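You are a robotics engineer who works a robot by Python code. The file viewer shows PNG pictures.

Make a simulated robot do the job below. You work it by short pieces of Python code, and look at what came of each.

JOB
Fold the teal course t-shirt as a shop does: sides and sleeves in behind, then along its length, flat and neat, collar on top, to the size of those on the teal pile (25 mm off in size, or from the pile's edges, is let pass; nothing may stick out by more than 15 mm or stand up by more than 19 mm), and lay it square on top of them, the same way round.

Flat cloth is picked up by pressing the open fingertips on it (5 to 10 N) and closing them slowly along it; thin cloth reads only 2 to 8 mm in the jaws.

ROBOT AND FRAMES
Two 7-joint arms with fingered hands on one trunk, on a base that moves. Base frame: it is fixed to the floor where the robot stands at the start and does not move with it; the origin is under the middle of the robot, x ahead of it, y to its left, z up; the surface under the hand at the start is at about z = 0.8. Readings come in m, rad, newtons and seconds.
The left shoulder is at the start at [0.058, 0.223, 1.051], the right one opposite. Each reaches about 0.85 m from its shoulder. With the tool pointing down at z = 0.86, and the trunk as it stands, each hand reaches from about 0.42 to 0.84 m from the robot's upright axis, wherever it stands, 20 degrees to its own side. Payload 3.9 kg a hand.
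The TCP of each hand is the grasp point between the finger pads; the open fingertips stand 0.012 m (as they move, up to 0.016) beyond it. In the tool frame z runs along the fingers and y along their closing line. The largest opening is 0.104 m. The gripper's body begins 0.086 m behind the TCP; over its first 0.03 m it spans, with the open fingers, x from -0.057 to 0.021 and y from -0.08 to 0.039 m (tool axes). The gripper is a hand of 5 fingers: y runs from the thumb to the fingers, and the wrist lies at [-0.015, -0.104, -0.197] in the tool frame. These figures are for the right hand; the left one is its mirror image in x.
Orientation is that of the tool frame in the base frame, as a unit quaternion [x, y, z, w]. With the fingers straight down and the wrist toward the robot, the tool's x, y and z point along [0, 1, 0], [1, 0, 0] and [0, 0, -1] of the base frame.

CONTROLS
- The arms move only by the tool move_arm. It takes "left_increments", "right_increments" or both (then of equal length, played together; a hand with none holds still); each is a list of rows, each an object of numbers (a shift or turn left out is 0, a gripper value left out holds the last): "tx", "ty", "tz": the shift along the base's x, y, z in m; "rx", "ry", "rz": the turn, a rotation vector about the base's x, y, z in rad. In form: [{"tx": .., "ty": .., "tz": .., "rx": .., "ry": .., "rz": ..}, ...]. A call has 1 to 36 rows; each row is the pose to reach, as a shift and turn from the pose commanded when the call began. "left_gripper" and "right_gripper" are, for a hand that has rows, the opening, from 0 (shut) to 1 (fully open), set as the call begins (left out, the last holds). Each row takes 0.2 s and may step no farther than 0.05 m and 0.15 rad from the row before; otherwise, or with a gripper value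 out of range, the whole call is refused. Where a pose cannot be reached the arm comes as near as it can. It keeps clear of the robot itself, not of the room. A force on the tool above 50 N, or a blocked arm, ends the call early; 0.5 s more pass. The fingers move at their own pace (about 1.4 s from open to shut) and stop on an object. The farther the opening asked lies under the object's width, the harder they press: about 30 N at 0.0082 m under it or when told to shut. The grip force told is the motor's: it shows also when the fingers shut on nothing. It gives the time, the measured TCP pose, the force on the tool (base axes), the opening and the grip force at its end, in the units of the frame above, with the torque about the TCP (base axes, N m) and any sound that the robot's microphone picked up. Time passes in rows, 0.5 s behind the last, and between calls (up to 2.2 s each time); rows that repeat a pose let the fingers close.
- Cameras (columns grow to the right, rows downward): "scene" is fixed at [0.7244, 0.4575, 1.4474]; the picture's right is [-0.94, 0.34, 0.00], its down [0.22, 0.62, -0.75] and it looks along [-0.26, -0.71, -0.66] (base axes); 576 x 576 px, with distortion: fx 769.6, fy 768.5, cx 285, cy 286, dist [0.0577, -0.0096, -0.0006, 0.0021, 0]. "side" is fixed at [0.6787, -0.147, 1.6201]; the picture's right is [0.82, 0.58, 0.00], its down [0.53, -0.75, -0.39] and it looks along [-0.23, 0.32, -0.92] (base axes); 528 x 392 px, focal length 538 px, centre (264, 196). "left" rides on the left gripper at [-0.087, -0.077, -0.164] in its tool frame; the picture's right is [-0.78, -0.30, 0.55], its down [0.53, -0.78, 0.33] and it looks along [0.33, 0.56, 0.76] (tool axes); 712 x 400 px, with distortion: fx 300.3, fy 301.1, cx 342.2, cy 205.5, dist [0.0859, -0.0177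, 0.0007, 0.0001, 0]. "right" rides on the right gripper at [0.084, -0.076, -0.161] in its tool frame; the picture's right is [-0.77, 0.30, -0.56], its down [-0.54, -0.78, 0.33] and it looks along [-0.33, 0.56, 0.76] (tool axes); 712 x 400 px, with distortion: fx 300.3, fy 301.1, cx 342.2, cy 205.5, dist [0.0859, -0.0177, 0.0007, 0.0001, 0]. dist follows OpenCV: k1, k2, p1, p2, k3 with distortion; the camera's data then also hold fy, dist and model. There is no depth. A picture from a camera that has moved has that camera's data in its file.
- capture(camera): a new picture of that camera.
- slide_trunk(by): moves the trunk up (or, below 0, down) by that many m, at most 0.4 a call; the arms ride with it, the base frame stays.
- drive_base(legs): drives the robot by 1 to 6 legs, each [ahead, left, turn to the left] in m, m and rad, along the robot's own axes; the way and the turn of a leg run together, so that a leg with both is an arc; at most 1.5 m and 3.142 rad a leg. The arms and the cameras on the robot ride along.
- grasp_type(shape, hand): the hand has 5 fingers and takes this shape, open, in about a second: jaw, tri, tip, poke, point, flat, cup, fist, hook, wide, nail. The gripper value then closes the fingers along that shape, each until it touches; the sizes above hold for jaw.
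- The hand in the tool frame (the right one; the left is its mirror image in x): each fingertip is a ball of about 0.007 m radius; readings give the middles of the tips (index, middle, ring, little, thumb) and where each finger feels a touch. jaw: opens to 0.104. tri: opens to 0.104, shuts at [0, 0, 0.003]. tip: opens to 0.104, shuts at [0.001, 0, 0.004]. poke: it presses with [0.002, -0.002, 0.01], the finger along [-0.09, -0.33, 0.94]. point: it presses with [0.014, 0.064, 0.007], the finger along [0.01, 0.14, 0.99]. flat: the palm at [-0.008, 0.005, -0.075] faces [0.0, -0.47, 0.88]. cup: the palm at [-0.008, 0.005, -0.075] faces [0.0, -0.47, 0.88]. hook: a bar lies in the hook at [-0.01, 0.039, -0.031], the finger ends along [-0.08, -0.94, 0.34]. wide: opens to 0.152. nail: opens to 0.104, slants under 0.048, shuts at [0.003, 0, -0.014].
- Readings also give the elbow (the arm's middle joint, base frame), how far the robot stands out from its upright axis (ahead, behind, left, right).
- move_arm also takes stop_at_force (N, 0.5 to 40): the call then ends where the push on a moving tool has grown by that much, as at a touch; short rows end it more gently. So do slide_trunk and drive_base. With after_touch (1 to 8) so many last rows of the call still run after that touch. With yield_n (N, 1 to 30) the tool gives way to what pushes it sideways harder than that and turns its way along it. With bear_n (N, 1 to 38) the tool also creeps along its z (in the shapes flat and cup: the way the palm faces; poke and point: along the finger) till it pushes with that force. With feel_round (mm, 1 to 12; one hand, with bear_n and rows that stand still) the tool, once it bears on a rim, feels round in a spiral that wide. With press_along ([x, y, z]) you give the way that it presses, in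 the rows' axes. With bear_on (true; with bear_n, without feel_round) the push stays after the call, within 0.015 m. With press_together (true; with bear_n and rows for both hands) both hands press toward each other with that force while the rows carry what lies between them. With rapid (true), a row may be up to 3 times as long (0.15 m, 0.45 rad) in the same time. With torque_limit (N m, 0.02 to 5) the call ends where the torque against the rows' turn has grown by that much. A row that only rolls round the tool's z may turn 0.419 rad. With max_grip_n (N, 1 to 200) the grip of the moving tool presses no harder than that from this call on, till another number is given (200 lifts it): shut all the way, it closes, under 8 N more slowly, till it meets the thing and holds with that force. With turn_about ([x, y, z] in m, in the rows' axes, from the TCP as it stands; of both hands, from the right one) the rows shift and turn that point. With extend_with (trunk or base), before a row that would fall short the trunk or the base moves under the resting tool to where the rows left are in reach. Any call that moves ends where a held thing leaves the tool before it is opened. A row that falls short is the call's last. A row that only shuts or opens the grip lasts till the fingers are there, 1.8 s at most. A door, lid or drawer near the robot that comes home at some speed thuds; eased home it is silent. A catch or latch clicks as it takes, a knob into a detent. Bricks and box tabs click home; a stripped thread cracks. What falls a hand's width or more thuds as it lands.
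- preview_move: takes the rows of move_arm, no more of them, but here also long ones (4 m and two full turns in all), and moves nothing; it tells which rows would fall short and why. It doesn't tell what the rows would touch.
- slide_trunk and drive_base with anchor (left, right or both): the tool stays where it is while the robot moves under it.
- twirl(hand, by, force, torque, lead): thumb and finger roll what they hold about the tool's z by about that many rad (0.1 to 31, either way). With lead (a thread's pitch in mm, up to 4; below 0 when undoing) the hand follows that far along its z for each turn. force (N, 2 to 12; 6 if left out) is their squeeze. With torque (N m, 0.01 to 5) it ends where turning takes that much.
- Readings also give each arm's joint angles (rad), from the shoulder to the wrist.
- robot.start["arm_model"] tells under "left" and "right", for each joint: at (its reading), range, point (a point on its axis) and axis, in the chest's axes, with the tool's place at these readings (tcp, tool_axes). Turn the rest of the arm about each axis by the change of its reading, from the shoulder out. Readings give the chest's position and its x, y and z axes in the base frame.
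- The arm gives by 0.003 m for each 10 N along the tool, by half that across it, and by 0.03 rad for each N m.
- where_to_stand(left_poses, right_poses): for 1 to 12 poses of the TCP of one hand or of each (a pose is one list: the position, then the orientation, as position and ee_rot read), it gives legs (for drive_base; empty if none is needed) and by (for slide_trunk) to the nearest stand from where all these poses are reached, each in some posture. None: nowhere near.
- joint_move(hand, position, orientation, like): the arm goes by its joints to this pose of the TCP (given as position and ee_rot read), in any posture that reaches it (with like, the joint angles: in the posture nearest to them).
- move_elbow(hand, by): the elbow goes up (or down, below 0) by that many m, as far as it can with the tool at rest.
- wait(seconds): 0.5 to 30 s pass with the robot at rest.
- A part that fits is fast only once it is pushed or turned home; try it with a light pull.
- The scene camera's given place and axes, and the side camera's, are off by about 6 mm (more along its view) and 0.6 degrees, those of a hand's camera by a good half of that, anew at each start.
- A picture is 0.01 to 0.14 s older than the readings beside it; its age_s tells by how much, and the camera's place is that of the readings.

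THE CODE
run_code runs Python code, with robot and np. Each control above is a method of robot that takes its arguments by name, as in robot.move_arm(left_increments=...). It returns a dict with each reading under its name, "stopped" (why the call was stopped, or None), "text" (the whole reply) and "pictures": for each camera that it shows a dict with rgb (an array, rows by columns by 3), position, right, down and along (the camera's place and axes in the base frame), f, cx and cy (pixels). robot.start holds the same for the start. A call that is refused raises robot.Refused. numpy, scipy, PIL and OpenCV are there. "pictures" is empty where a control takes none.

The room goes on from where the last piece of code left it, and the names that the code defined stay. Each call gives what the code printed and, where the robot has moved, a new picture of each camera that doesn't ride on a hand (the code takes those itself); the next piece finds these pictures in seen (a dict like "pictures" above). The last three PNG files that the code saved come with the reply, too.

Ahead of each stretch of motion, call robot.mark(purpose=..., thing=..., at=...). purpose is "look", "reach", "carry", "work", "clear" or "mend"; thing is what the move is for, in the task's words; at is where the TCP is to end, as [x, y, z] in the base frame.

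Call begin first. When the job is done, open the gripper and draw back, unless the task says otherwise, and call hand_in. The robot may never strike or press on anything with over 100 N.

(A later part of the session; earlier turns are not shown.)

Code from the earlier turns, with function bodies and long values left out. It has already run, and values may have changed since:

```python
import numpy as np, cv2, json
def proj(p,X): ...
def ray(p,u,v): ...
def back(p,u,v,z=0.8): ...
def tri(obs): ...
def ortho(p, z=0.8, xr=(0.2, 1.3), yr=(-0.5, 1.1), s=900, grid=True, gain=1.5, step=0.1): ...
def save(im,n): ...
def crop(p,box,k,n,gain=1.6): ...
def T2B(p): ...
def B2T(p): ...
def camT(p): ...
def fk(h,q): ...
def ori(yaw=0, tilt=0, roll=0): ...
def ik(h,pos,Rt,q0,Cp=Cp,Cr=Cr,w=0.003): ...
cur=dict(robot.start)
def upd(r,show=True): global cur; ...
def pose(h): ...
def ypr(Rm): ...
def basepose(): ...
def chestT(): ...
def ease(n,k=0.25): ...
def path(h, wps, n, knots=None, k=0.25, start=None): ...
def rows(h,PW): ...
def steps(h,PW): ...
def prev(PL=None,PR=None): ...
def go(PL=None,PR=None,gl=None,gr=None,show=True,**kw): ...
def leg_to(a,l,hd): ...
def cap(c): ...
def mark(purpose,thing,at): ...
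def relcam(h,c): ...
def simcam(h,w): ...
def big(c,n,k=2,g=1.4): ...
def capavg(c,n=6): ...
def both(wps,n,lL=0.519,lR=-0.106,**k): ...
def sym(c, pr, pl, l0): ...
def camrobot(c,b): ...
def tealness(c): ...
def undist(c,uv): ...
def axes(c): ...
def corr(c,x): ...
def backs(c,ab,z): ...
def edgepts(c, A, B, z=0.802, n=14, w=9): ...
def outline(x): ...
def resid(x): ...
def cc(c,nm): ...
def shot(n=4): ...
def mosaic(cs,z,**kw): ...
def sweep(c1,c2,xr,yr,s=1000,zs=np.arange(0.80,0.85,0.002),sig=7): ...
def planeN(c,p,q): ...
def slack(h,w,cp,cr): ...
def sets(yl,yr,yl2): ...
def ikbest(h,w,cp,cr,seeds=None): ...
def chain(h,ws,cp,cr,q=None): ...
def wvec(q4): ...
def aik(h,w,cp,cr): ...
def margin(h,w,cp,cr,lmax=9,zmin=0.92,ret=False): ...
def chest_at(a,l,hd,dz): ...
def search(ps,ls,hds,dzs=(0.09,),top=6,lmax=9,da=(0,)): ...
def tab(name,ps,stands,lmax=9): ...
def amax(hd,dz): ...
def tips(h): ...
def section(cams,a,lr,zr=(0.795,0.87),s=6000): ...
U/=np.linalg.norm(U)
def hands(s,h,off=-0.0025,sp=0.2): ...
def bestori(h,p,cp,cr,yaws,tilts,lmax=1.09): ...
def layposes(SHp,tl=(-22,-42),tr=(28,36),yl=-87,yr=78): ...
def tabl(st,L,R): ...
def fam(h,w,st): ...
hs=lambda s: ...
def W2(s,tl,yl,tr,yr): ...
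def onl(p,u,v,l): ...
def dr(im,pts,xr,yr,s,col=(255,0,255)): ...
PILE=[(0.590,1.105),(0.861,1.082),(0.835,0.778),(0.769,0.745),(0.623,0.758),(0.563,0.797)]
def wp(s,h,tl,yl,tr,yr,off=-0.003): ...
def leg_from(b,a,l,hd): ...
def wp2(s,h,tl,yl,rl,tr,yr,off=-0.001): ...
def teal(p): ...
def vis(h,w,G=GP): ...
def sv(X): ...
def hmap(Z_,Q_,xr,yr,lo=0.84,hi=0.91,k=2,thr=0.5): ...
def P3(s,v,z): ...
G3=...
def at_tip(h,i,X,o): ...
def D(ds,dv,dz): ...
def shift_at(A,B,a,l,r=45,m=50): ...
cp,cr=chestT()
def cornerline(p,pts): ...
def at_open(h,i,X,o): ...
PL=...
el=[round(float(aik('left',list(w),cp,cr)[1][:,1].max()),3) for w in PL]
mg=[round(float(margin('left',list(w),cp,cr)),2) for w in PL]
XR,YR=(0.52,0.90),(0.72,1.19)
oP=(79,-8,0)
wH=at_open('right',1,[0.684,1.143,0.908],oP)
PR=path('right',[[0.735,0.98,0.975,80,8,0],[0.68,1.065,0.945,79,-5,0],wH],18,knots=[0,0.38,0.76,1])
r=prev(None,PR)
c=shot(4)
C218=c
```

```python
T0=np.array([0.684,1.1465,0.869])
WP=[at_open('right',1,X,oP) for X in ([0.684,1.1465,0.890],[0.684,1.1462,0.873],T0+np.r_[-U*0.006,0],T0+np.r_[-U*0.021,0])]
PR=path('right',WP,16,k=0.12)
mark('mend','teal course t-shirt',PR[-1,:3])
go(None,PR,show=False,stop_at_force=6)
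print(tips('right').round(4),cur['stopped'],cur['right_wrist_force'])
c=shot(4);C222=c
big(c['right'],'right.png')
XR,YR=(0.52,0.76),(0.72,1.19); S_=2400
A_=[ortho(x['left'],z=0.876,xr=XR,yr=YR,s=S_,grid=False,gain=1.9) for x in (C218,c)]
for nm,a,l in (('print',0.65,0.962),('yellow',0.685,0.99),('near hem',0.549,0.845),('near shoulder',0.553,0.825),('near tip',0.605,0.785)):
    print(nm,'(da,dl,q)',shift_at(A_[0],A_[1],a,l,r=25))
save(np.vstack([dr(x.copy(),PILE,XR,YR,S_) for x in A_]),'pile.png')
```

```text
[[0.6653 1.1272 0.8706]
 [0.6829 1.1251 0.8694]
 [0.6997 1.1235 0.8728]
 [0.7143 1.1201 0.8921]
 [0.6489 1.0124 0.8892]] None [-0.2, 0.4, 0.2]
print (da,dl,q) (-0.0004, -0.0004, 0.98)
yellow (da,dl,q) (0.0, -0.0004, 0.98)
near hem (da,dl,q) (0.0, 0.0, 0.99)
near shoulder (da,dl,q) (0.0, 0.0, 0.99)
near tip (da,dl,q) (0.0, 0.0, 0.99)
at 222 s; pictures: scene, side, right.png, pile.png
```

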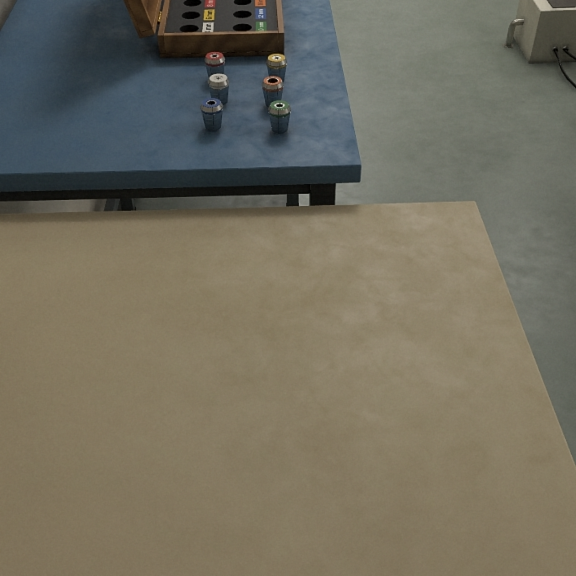

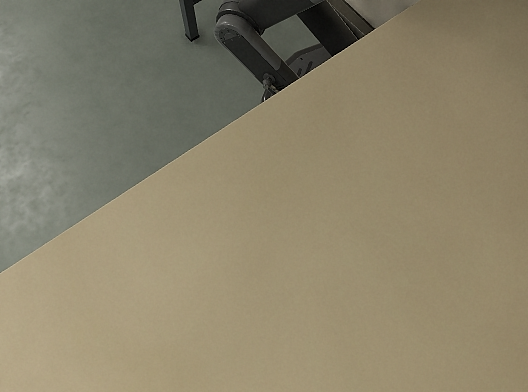

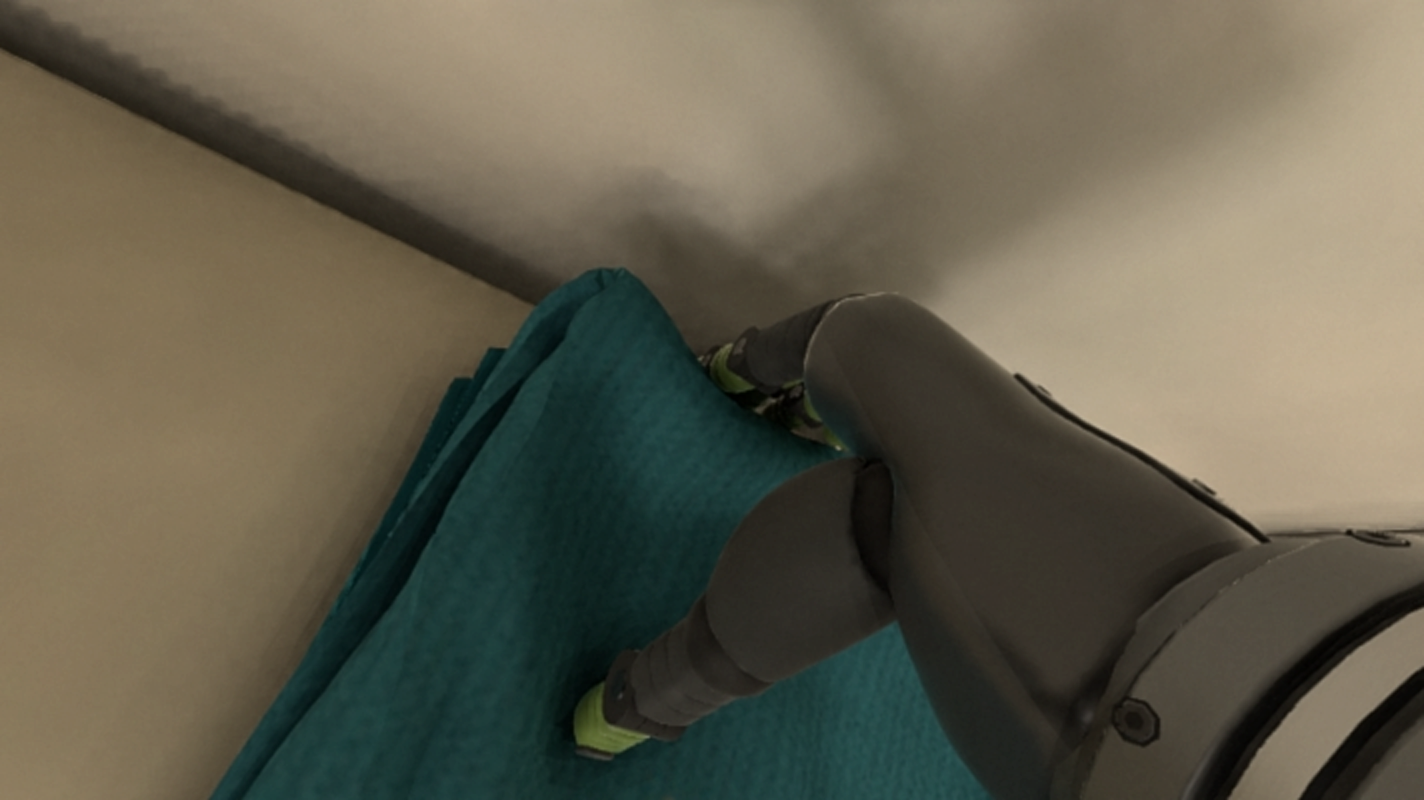

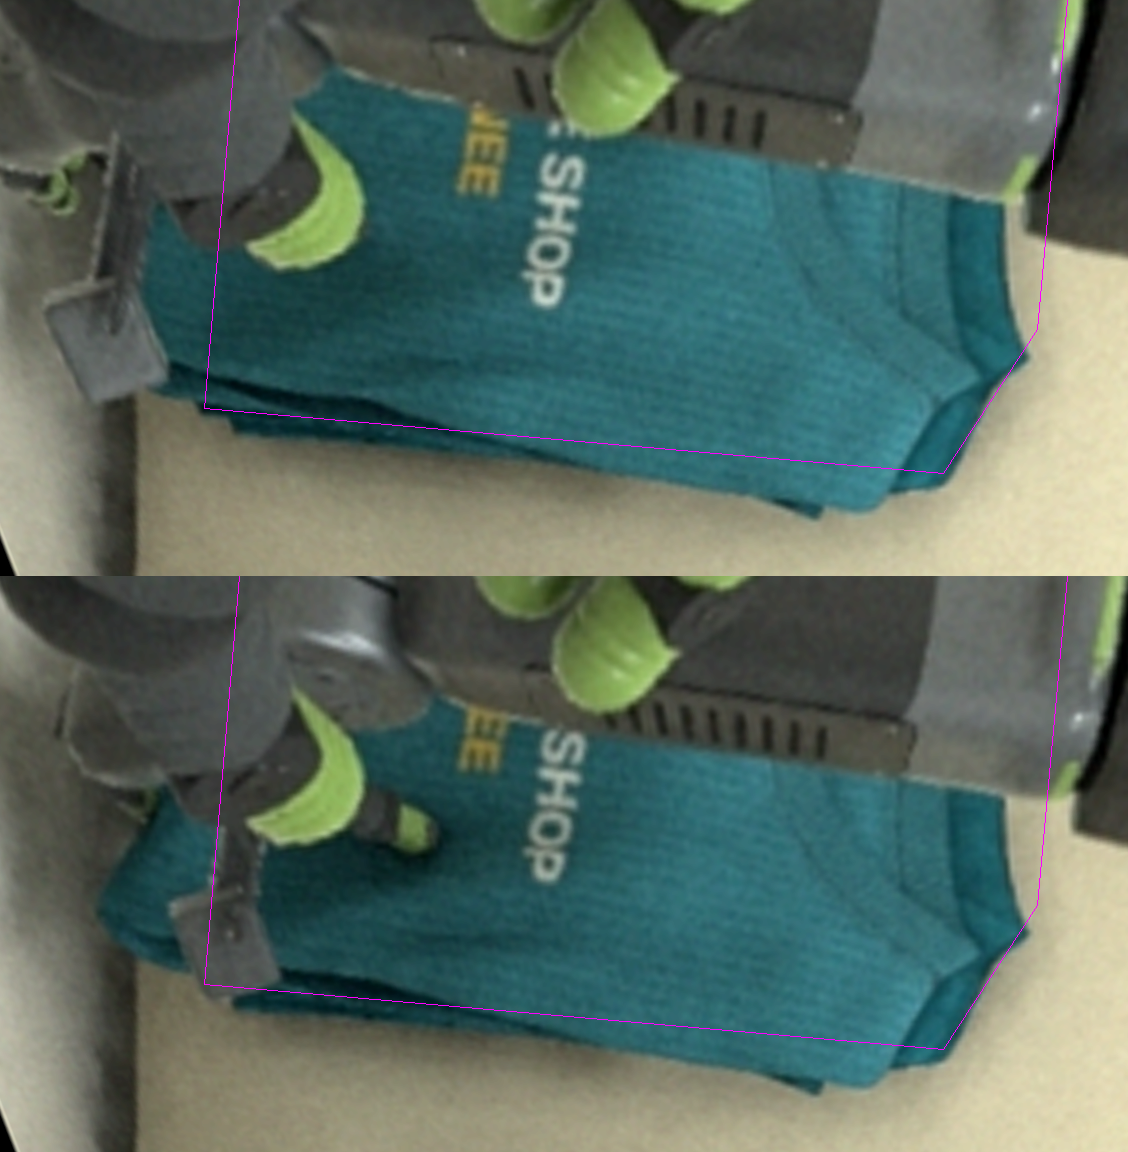

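```python
cp,cr=chestT()
print('near side, thumb under')
for yw in (5,15,25,35,45):
    o=[]
    for tl in (35,42,50):
        w=list(P3(0.115,-0.134,0.874))+[yw,tl,0]; m,Q,el=margin('right',w,cp,cr,ret=True)
        o.append((tl,round(float(m),2),None if el is None else np.round(el,2).tolist()))
    print(yw,o)
print('near side, fingers under')
for yw in (130,150,170):
    print(yw,[(tl,round(float(margin('right',list(P3(0.115,-0.134,0.874))+[yw,tl,0],cp,cr)),2)) for tl in (-30,-40,-50)])
print('far side')
for yw in (-5,10,25):
    print(yw,[(tl,round(float(margin('right',list(P3(0.10,0.12,0.878))+[yw,tl,0],cp,cr)),2)) for tl in (-22,-30,-40)])
for yw,tl in ((25,45),(35,45),(15,42)):
    PRt=np.array([at_open('right',1,[0.684,1.13,0.95],oP),list(P3(0.15,-0.15,0.99))+[yw+15,tl-20,0],list(P3(0.115,-0.16,0.90))+[yw,tl,0],list(P3(0.115,-0.134,0.874))+[yw,tl,0],list(P3(0.08,-0.13,0.885))+[yw,tl,0]])
    print(yw,tl); r=robot.preview_move(right_increments=rows('right',PRt)); print(r['text'][:400])
```

```text
near side, thumb under
5 [(35, 0.02, [0.57, 0.77, 1.2]), (42, 0.0, [0.49, 0.57, 0.92]), (50, -0.0, [0.49, 0.57, 0.92])]
15 [(35, 0.17, [0.52, 0.54, 0.96]), (42, 0.16, [0.52, 0.54, 0.95]), (50, 0.14, [0.52, 0.55, 0.95])]
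25 [(35, 0.16, [0.6, 0.6, 1.11]), (42, 0.2, [0.57, 0.55, 1.03]), (50, 0.27, [0.54, 0.52, 0.99])]
35 [(35, 0.14, [0.61, 0.58, 1.14]), (42, 0.18, [0.6, 0.56, 1.1]), (50, 0.24, [0.59, 0.55, 1.07])]
45 [(35, 0.14, [0.59, 0.52, 1.14]), (42, 0.18, [0.59, 0.52, 1.11]), (50, 0.25, [0.58, 0.5, 1.08])]
near side, fingers under
130 [(-30, 0.67), (-40, 0.66), (-50, 0.57)]
150 [(-30, 0.66), (-40, 0.62), (-50, 0.59)]
170 [(-30, 0.64), (-40, 0.55), (-50, 0.5)]
far side
-5 [(-22, 0.43), (-30, 0.32), (-40, 0.07)]
10 [(-22, 0.42), (-30, 0.3), (-40, -1.01)]
25 [(-22, 0.41), (-30, 0.27), (-40, -1.01)]
25 45
right hand would fall short: row 3 (row 3: joint 4 at its end (1 is at the shoulder); short by 0.095 m and 0.436 rad; another posture of the arm reaches the last pose; with extend_with the robot looks for a place from which the rows are in reach)
right fingertips at the last pose, as now bent (base frame): [[0.841, 0.644, 0.923], [0.845, 0.627, 0.923], [0.845, 0.61, 0.927], [0.831, 0.593, 0.938], 
35 45
right hand would fall short: row 3 (row 3: joint 4 at its end (1 is at the shoulder); short by 0.096 m and 0.436 rad; another posture of the arm reaches the last pose; with extend_with the robot looks for a place from which the rows are in reach)
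right fingertips at the last pose, as now bent (base frame): [[0.838, 0.651, 0.923], [0.845, 0.635, 0.923], [0.848, 0.618, 0.927], [0.838, 0.599, 0.938],
15 42
every row is in reach
right fingertips at the last pose, as now bent (base frame): [[0.844, 0.636, 0.921], [0.845, 0.619, 0.921], [0.842, 0.602, 0.925], [0.827, 0.588, 0.937], [0.755, 0.634, 0.844]]
at 222 s; pictures: scene, side
```

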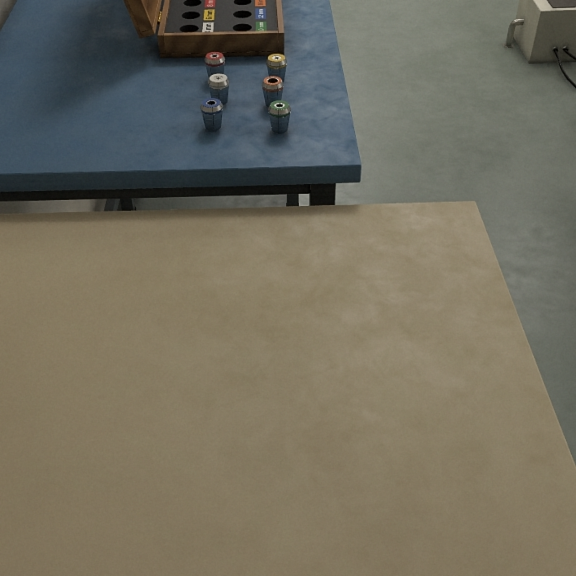

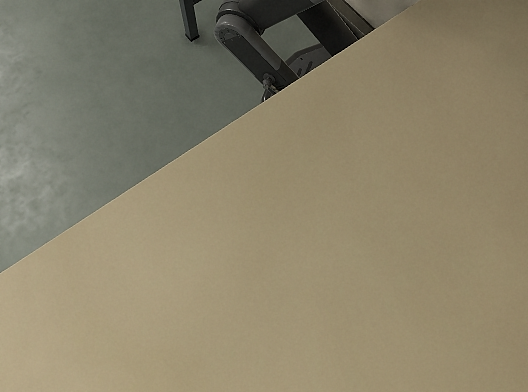

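```python
WP=[at_open('right',1,[0.684,1.139,0.872],oP),at_open('right',1,[0.684,1.141,0.905],oP),[0.645,1.06,0.96,88,-10,0],[0.60,0.96,0.98,118,-22,0]]
PR=path('right',WP,20,knots=[0,0.17,0.33,0.62,1],k=0.15)
print([round(float(margin('right',list(w),cp,cr)),2) for w in PR])
print(max([round(float((w[:3]+ori(*w[3:])@np.array([x,0.074,-0.045]))[1]),3) for w in PR for x in (0.01,-0.045)]))
r=prev(None,PR)
assert 'every row is in reach' in r['text']
mark('mend','teal course t-shirt',PR[-1,:3])
go(None,PR,show=False)
print(pose('right')[0],B2T(cur['right_elbow']),cur['stopped'],cur['right_wrist_force'],cur['right_joint angles'])
c=shot(4);C226=c
big(c['left'],'left.png');big(c['right'],'right.png')
XR,YR=(0.52,0.90),(0.72,1.19)
save(dr(mosaic([c['right']],0.88,xr=XR,yr=YR,s=2200,step=0.05,gain=1.8),PILE,XR,YR,2200),'pile.png');print(c['right']['position'])
```

```text
[0.5, 0.49, 0.48, 0.47, 0.47, 0.48, 0.48, 0.48, 0.49, 0.51, 0.52, 0.53, 0.54, 0.56, 0.57, 0.59, 0.62, 0.64, 0.66, 0.68]
1.166
right steps (np.float64(0.019), 0.098)
every row is in reach
right fingertips at the last pose, as now bent (base frame): [[0.844, 0.787, 0.955], [0.861, 0.791, 0.954], [0.877, 0.796, 0.957], [0.891, 0.804, 0.976], [0.87, 0.682, 1.001]]
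[0.59975936 0.95935215 0.9801    ] [0.60754503 0.64625308 1.16      ] None [-0.3, 0.1, 0.0] [1.573, 0.524, -1.403, 1.566, 1.651, -1.485, -0.469]
[0.53203653 0.90859644 1.16085152]
at 226 s; pictures: scene, side, left.png, right.png, pile.png
```

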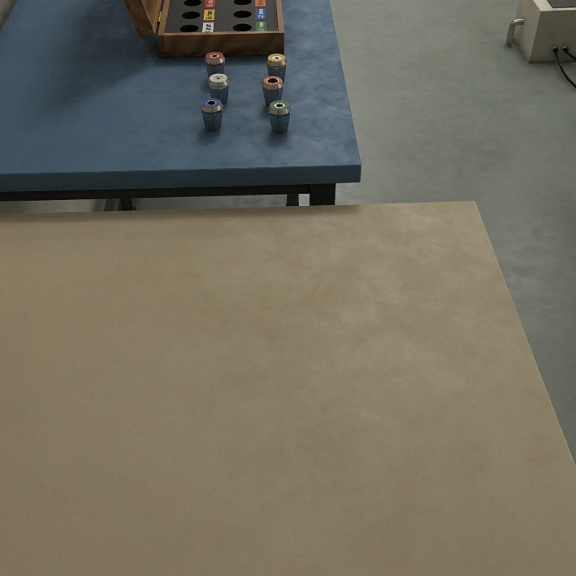

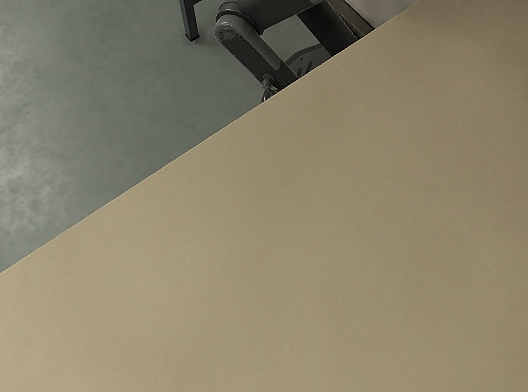

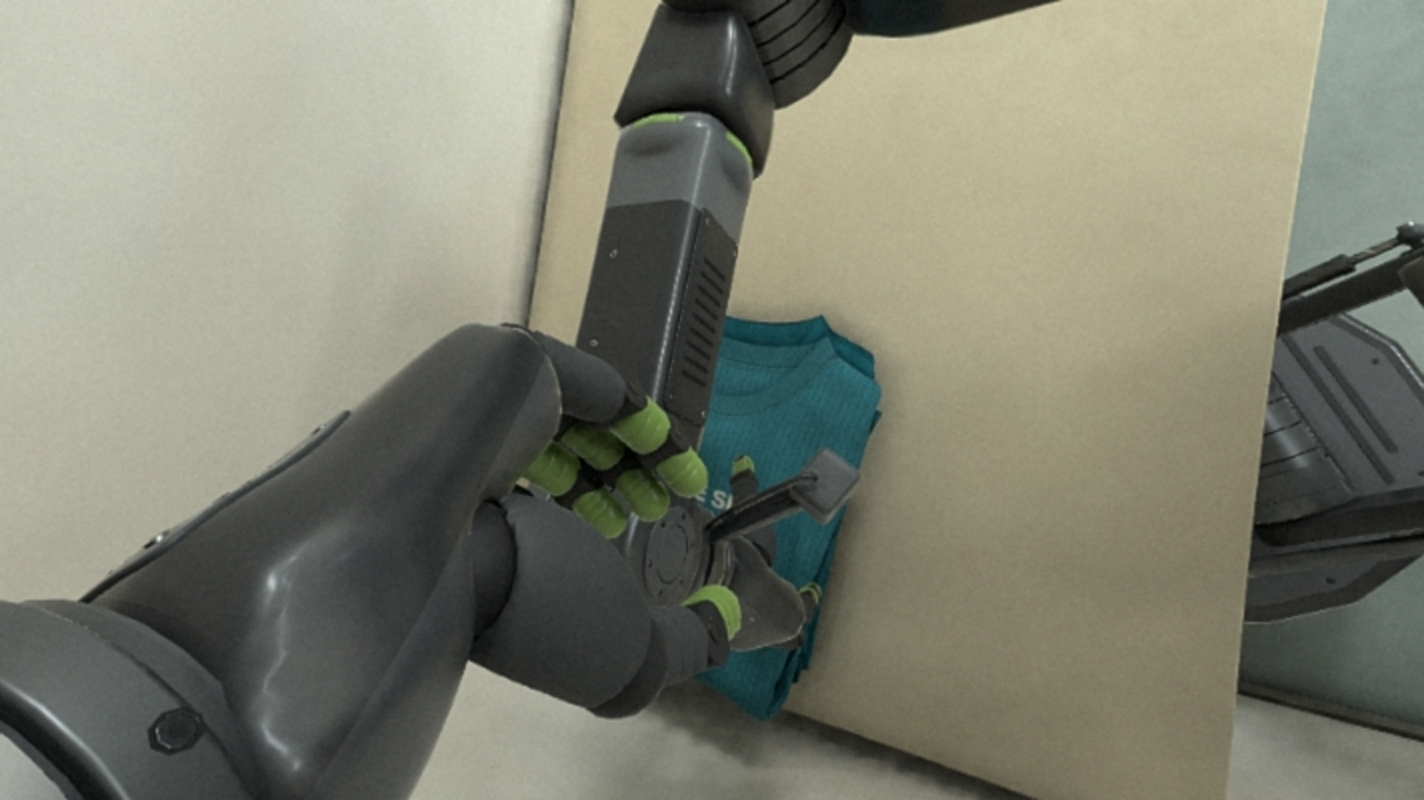

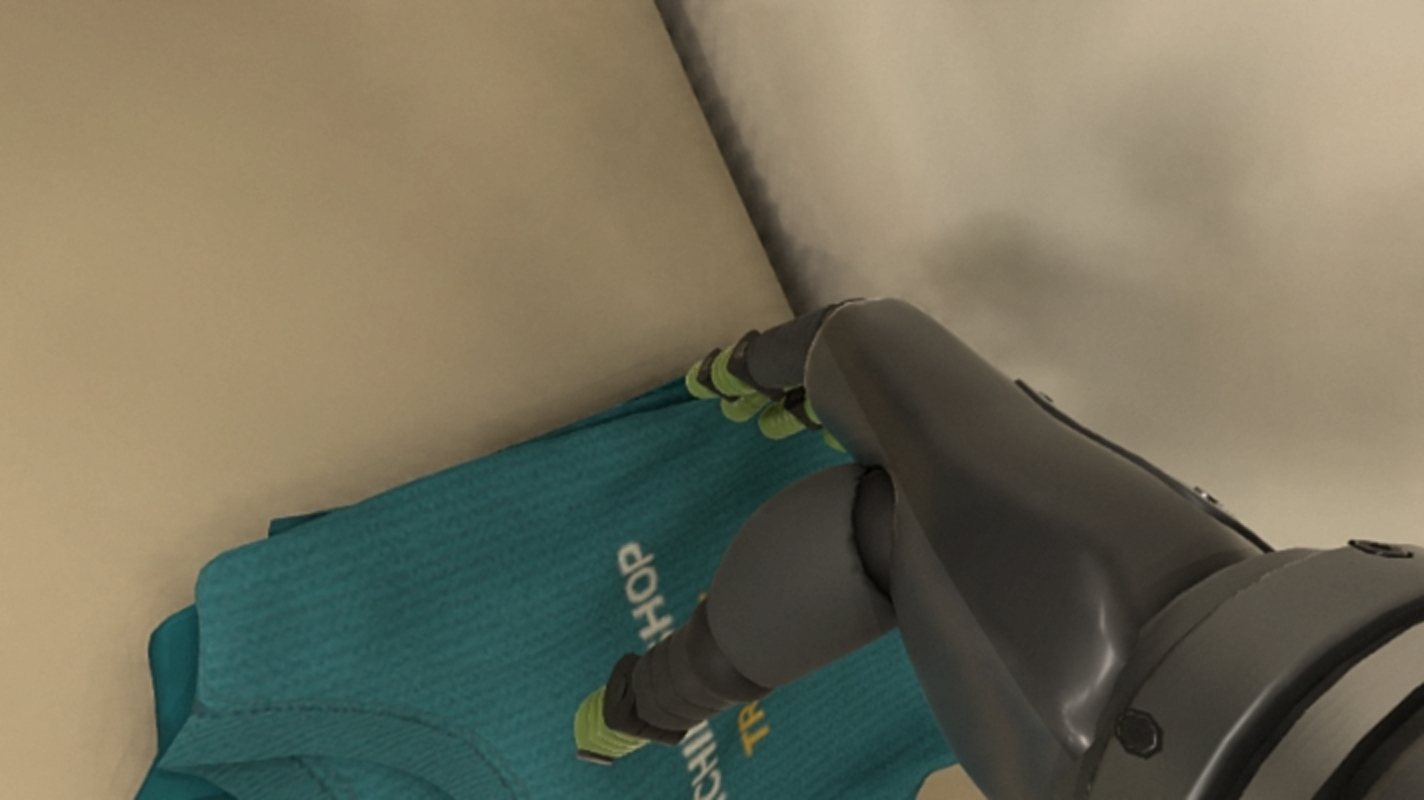

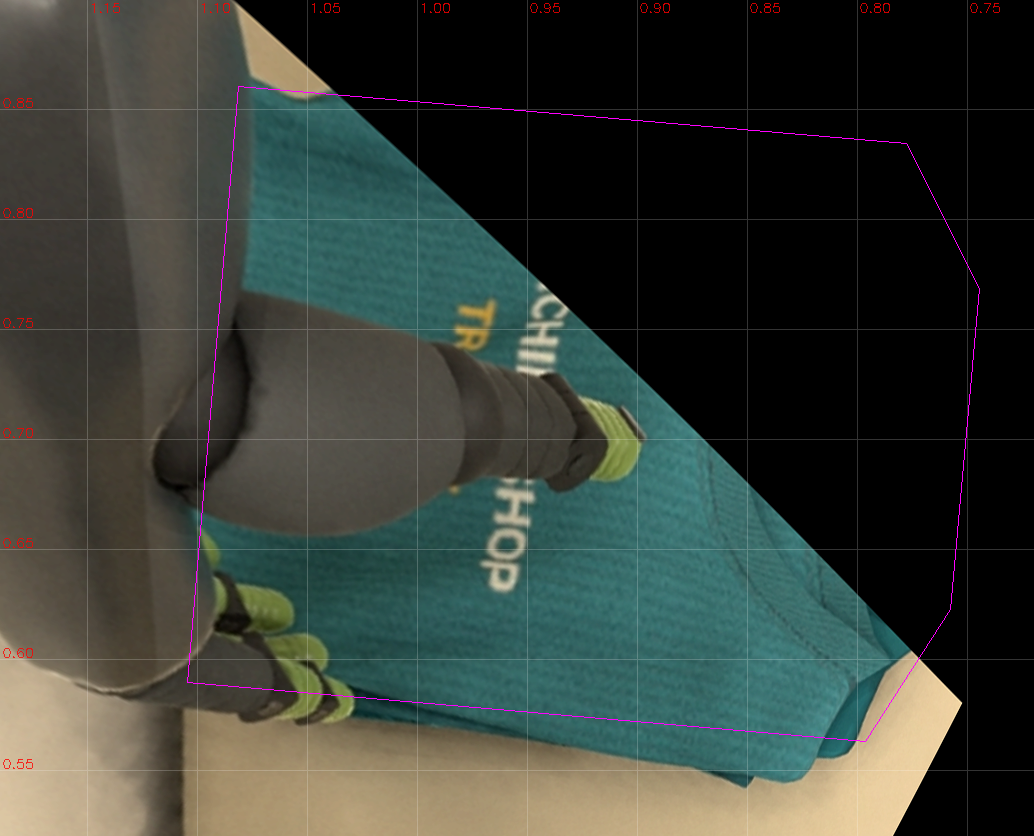

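```python
oN=(170,-45,0)
def tipsg(g): y=0.007+0.052*g; return np.array([[0.006,y,0.004],[-0.011,y,0.004],[-0.028,y+0.0005,0.0003],[-0.043,y+0.001,-0.013],[0,-y-0.001,0.003]])
def at_g(g,i,X,o): return list(np.array(X)-ori(*o)@tipsg(g)[i])+list(o)
wA=at_g(0.5,1,P3(0.118,-0.180,0.868),oN); wB=at_g(0.5,1,P3(0.118,-0.170,0.852),oN); wC=at_g(0.5,1,P3(0.118,-0.153,0.8505),oN)
PR=path('right',[[0.55,0.90,0.94,152,-36,0],wA,wB,wC],22,knots=[0,0.38,0.7,0.84,1],k=0.15)
print(np.round(wC,3),[sv(wC[:3]+ori(*oN)@t) for t in tipsg(0.5)])
print([round(float(margin('right',list(w),cp,cr)),2) for w in PR])
print([sv(w[:3]+ori(*w[3:])@tipsg(0.5)[1]) for w in PR[8:]])
r=prev(None,PR)
assert 'every row is in reach' in r['text']
mark('mend','teal course t-shirt',PR[-1,:3])
go(None,PR,gr=0.5,show=False)
print([sv(t) for t in tips('right')],B2T(cur['right_elbow']),cur['stopped'],cur['right_wrist_force'],cur['right_joint angles'])
c=shot(4);C231=c
big(c['left'],'left.png');big(c['right'],'right.png')
```

```text
[  0.572   0.868   0.877 170.    -45.      0.   ] [(0.101, -0.155, 0.851), (0.118, -0.153, 0.851), (0.135, -0.154, 0.853), (0.151, -0.163, 0.862), (0.103, -0.108, 0.899)]
[0.69, 0.7, 0.72, 0.71, 0.71, 0.71, 0.67, 0.63, 0.6, 0.56, 0.52, 0.48, 0.45, 0.43, 0.42, 0.43, 0.44, 0.46, 0.47, 0.48, 0.49, 0.49]
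[(0.153, -0.177, 0.915), (0.145, -0.178, 0.907), (0.137, -0.179, 0.899), (0.13, -0.179, 0.891), (0.124, -0.18, 0.882), (0.12, -0.18, 0.875), (0.118, -0.18, 0.868), (0.118, -0.178, 0.861), (0.118, -0.174, 0.854), (0.118, -0.169, 0.852), (0.118, -0.164, 0.851), (0.118, -0.159, 0.851), (0.118, -0.155, 0.851), (0.118, -0.153, 0.851)]
right steps (np.float64(0.013), 0.091)
every row is in reach
right fingertips at the last pose, as now bent (base frame): [[0.768, 0.67, 0.833], [0.776, 0.685, 0.832], [0.781, 0.702, 0.834], [0.778, 0.72, 0.849], [0.844, 0.637, 0.918]]
[(0.101, -0.156, 0.85), (0.118, -0.154, 0.85), (0.135, -0.156, 0.853), (0.15, -0.164, 0.86), (0.103, -0.108, 0.898)] [0.60626153 0.61022041 1.134     ] None [-0.2, -0.1, -0.1] [1.496, 0.634, -1.696, 2.032, 1.281, -1.511, -0.988]
at 231 s; pictures: scene, side, left.png, right.png
```

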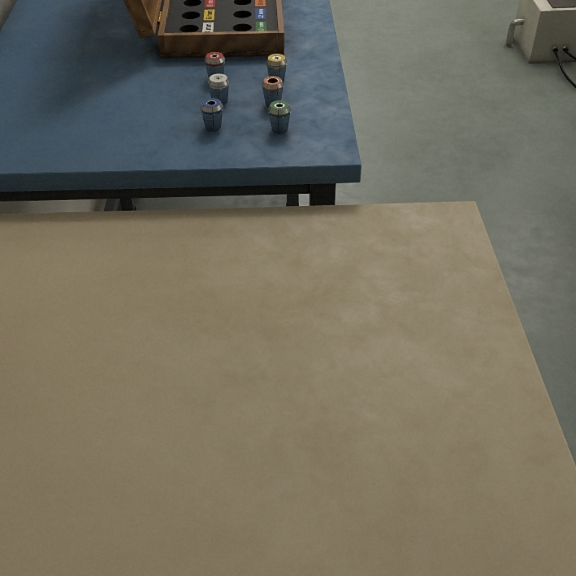

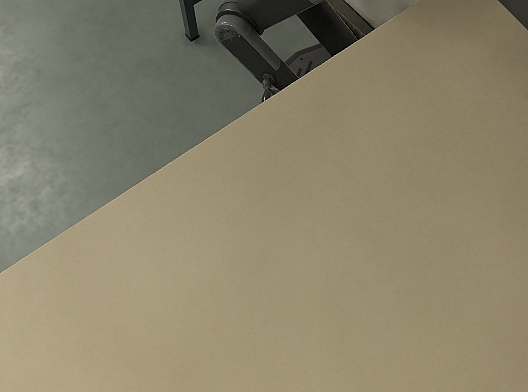

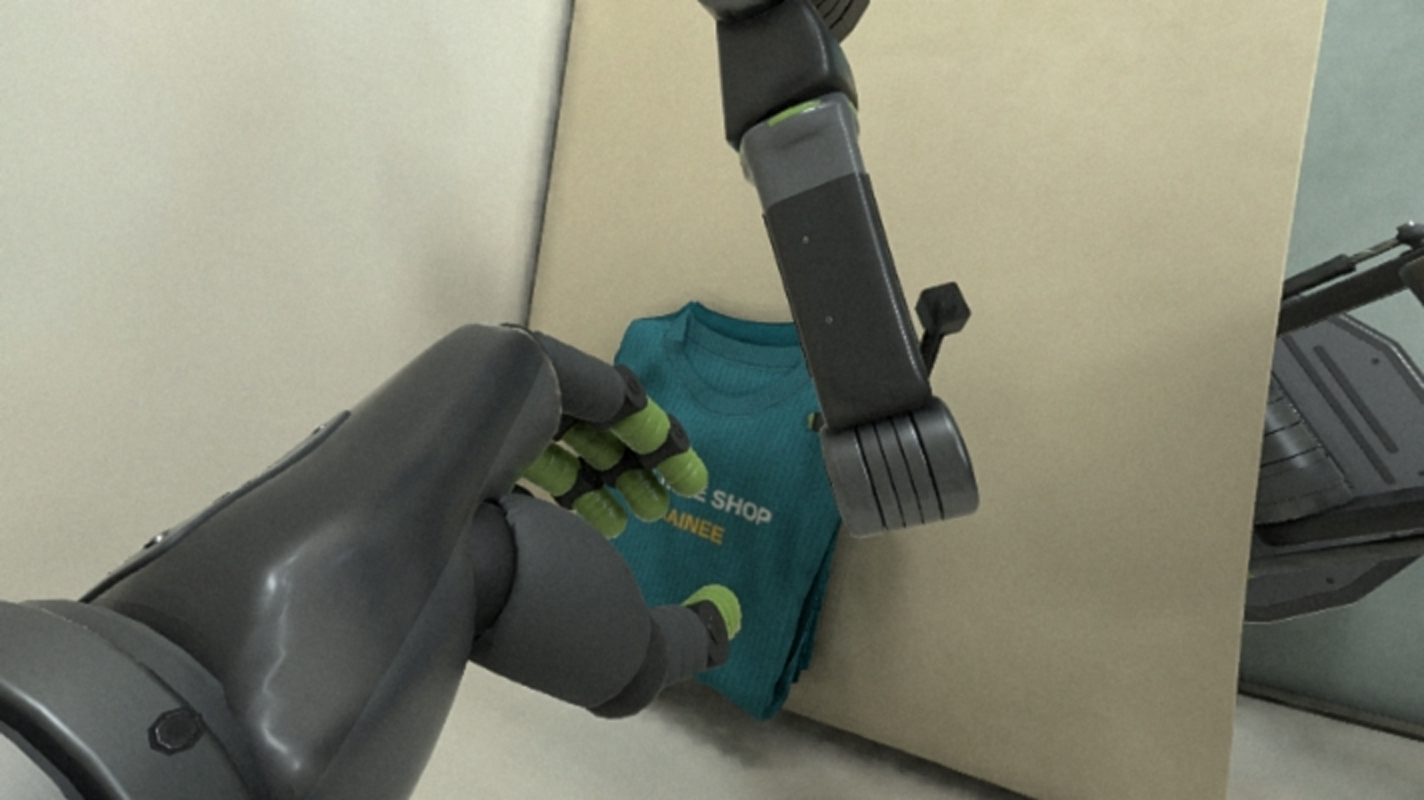

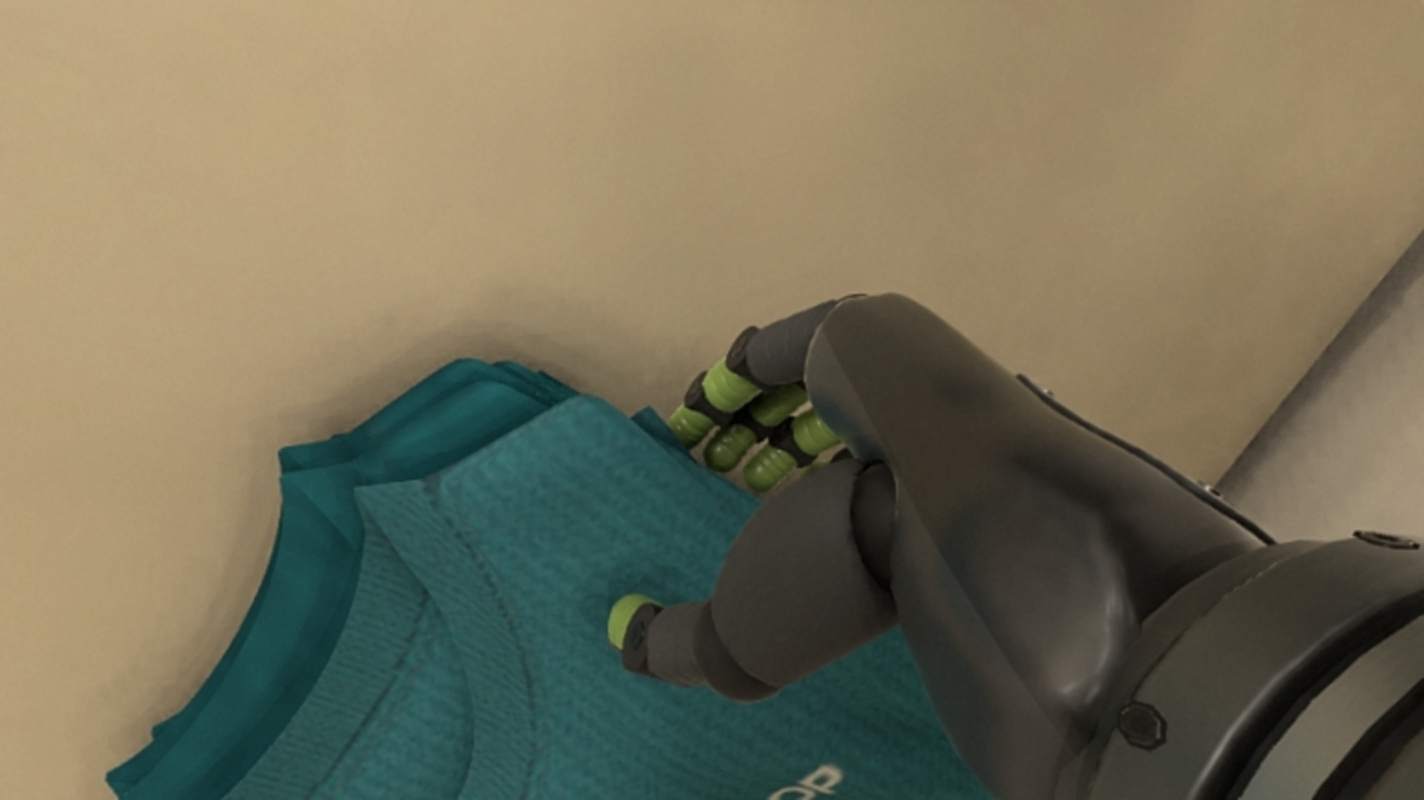

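```python
p0=np.r_[pose('right')[0],oN]
w=p0.copy();w[:3]+=D(0,0.005,0.003)
PR=path('right',[w,w],6,knots=[0,0.5,1],k=0)
mark('mend','teal course t-shirt',PR[-1,:3])
go(None,PR,gr=0.0,show=False,max_grip_n=15)
print([sv(t) for t in tips('right')],cur['stopped'],cur['right_wrist_force'],cur['right_opening'],cur['right_grasp_force'])
c=shot(4);C233=c
big(c['right'],'right.png');crop(c['right'],(220,150,440,340),5,'r.png',2.0)
```

```text
[(0.1, -0.135, 0.868), (0.119, -0.146, 0.855), (0.134, -0.132, 0.872), (0.15, -0.141, 0.881), (0.105, -0.114, 0.889)] None [-0.4, -0.1, 0.2] 0.0237 0.0
at 234 s; pictures: scene, side, right.png, r.png
```

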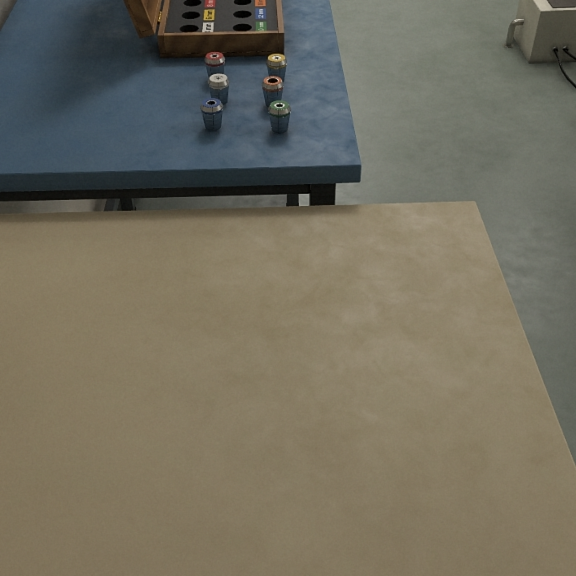

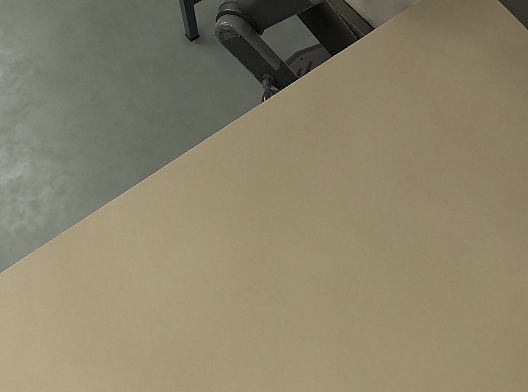

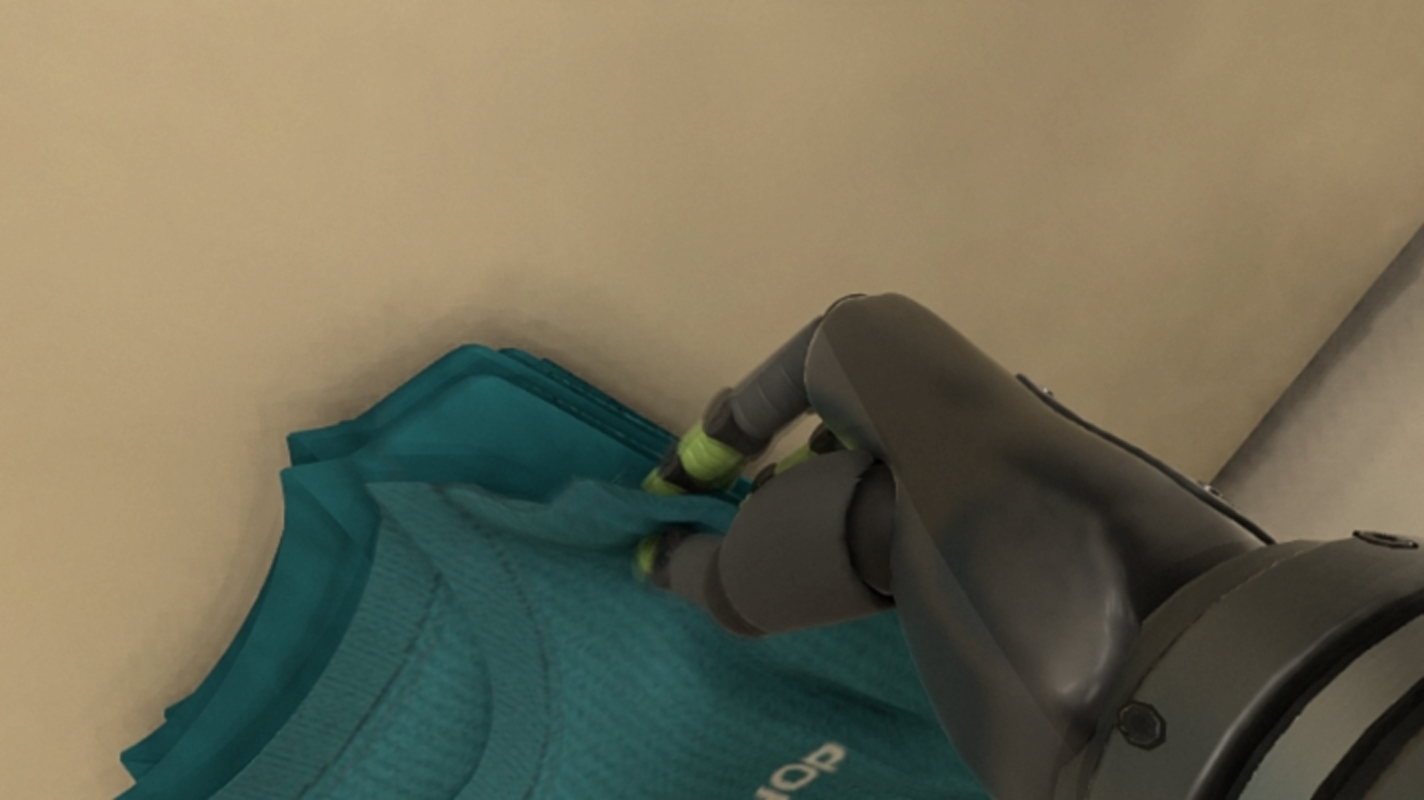

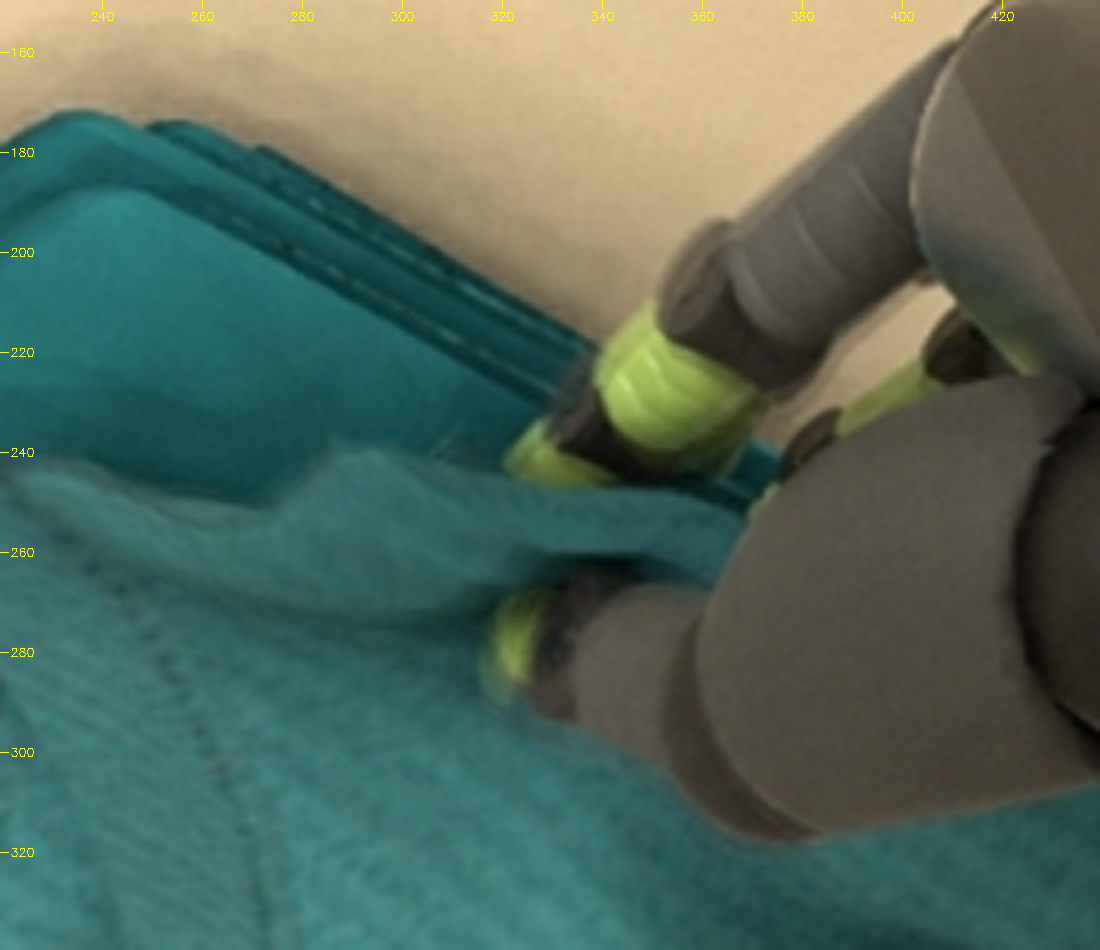

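```python
rr=robot.capture(camera='right'); print([k for k in rr.keys()]); print(rr['text'][:1500])
c=shot(4);C234=c
crop(c['right'],(220,150,440,340),5,'r.png',2.0);big(c['left'],'left.png')
```

```text
['stopped', 'text', 'taken', 'pictures']
taken
at 234 s; pictures: r.png, left.png
```

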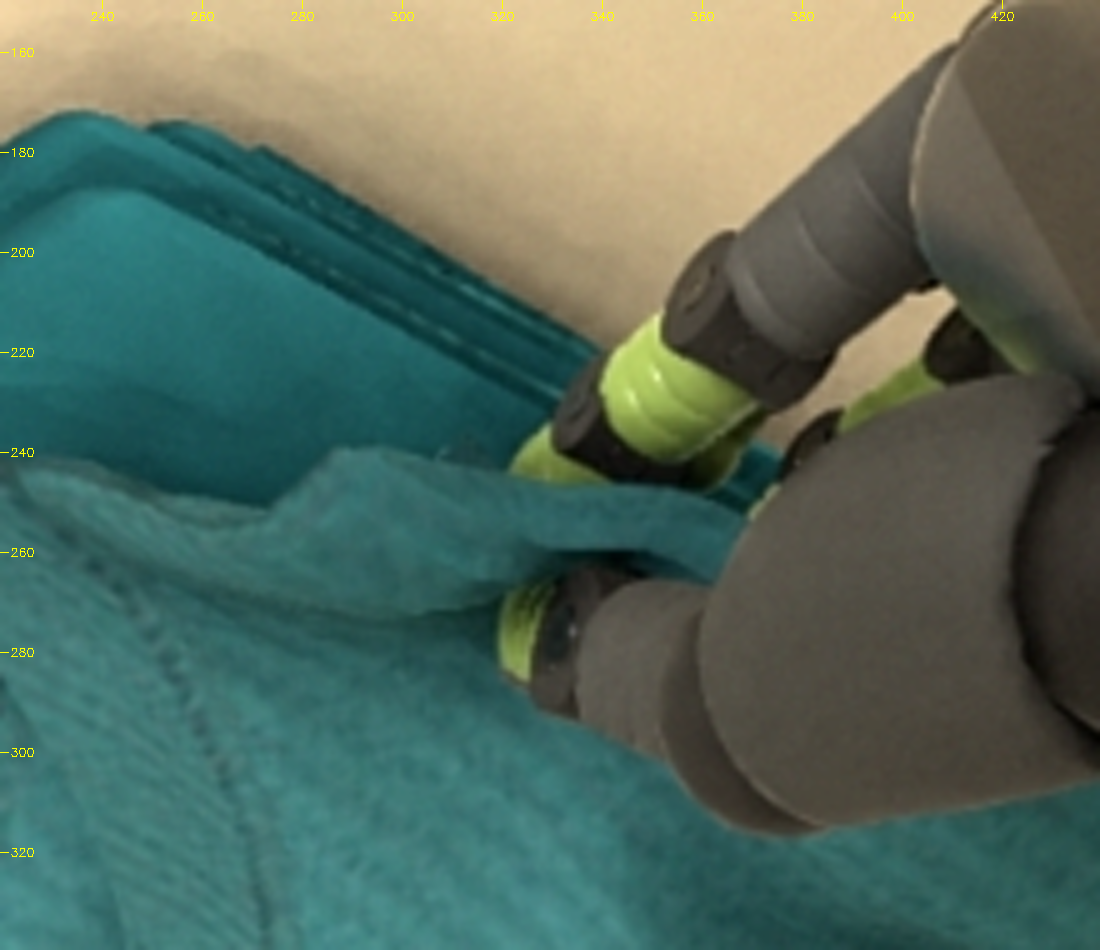

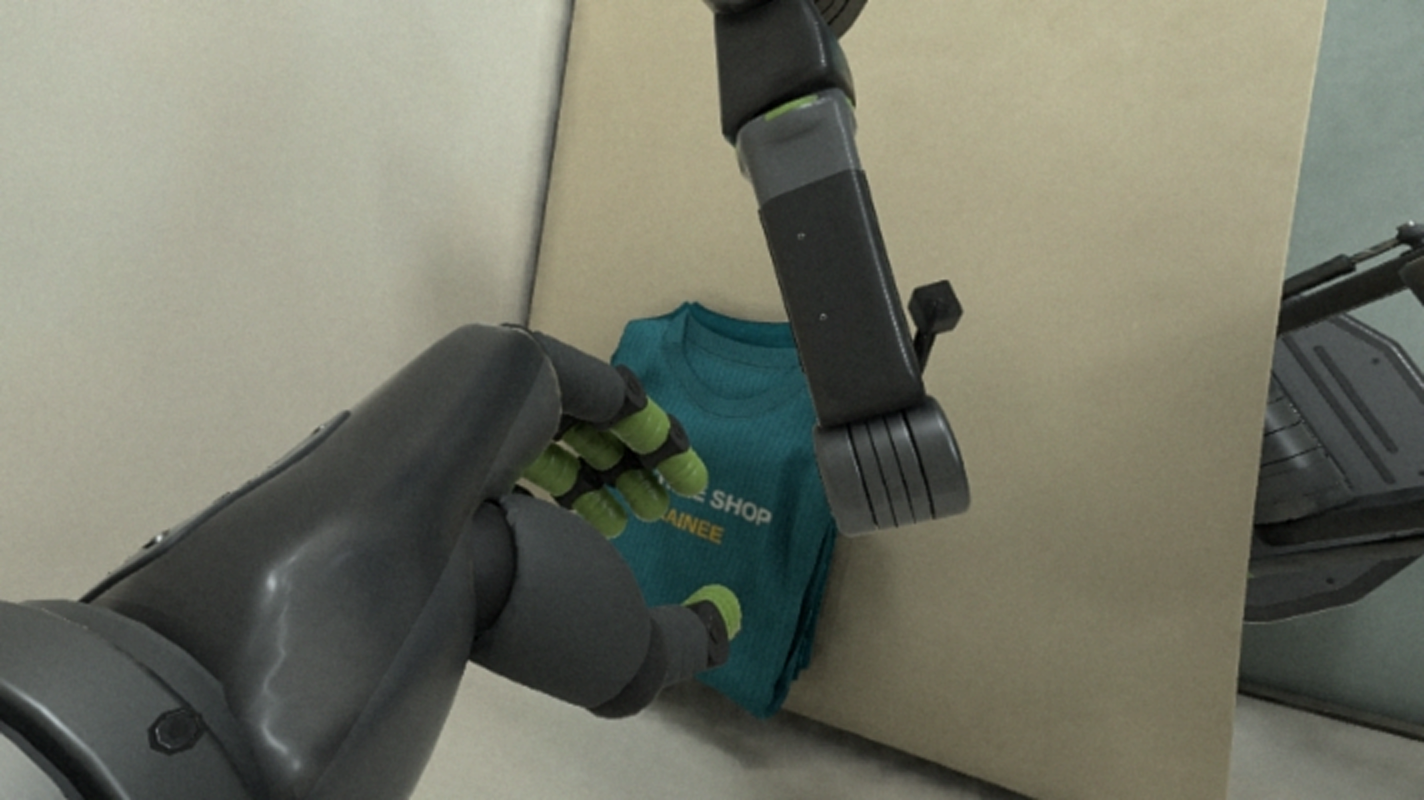

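```python
def pair(a,b,box,k,n,g=2.0):
    x0,y0,x1,y1=box
    o=[cv2.resize(np.clip(x['rgb'][y0:y1,x0:x1].astype(float)*g,0,255).astype(np.uint8),None,fx=k,fy=k,interpolation=cv2.INTER_CUBIC) for x in (a,b)]
    d=np.dstack([o[0][...,1],o[1][...,1],o[1][...,1]])
    save(np.hstack(o+[d]),n)
pair(C231['left'],C234['left'],(300,140,430,370),4,'p.png',1.6)
XR,YR=(0.52,0.80),(0.70,0.90); S_=3000
A_=[ortho(x['right'],z=0.842,xr=XR,yr=YR,s=S_,grid=False,gain=1.9) for x in (C231,C234)]
for nm,a,l in (('pile near tip',0.615,0.752),('pile near shoulder',0.56,0.785),('pile far tip',0.755,0.745)):
    print(nm,shift_at(A_[0],A_[1],a,l,r=25,m=40))
save(np.hstack([dr(x.copy(),PILE,XR,YR,S_) for x in A_]),'pile.png')
```

```text
pile near tip (0.0133, 0.0017, 0.97)
pile near shoulder (0.0013, -0.0007, 1.0)
pile far tip (0.011, 0.0007, 0.97)
at 234 s; pictures: p.png, pile.png
```

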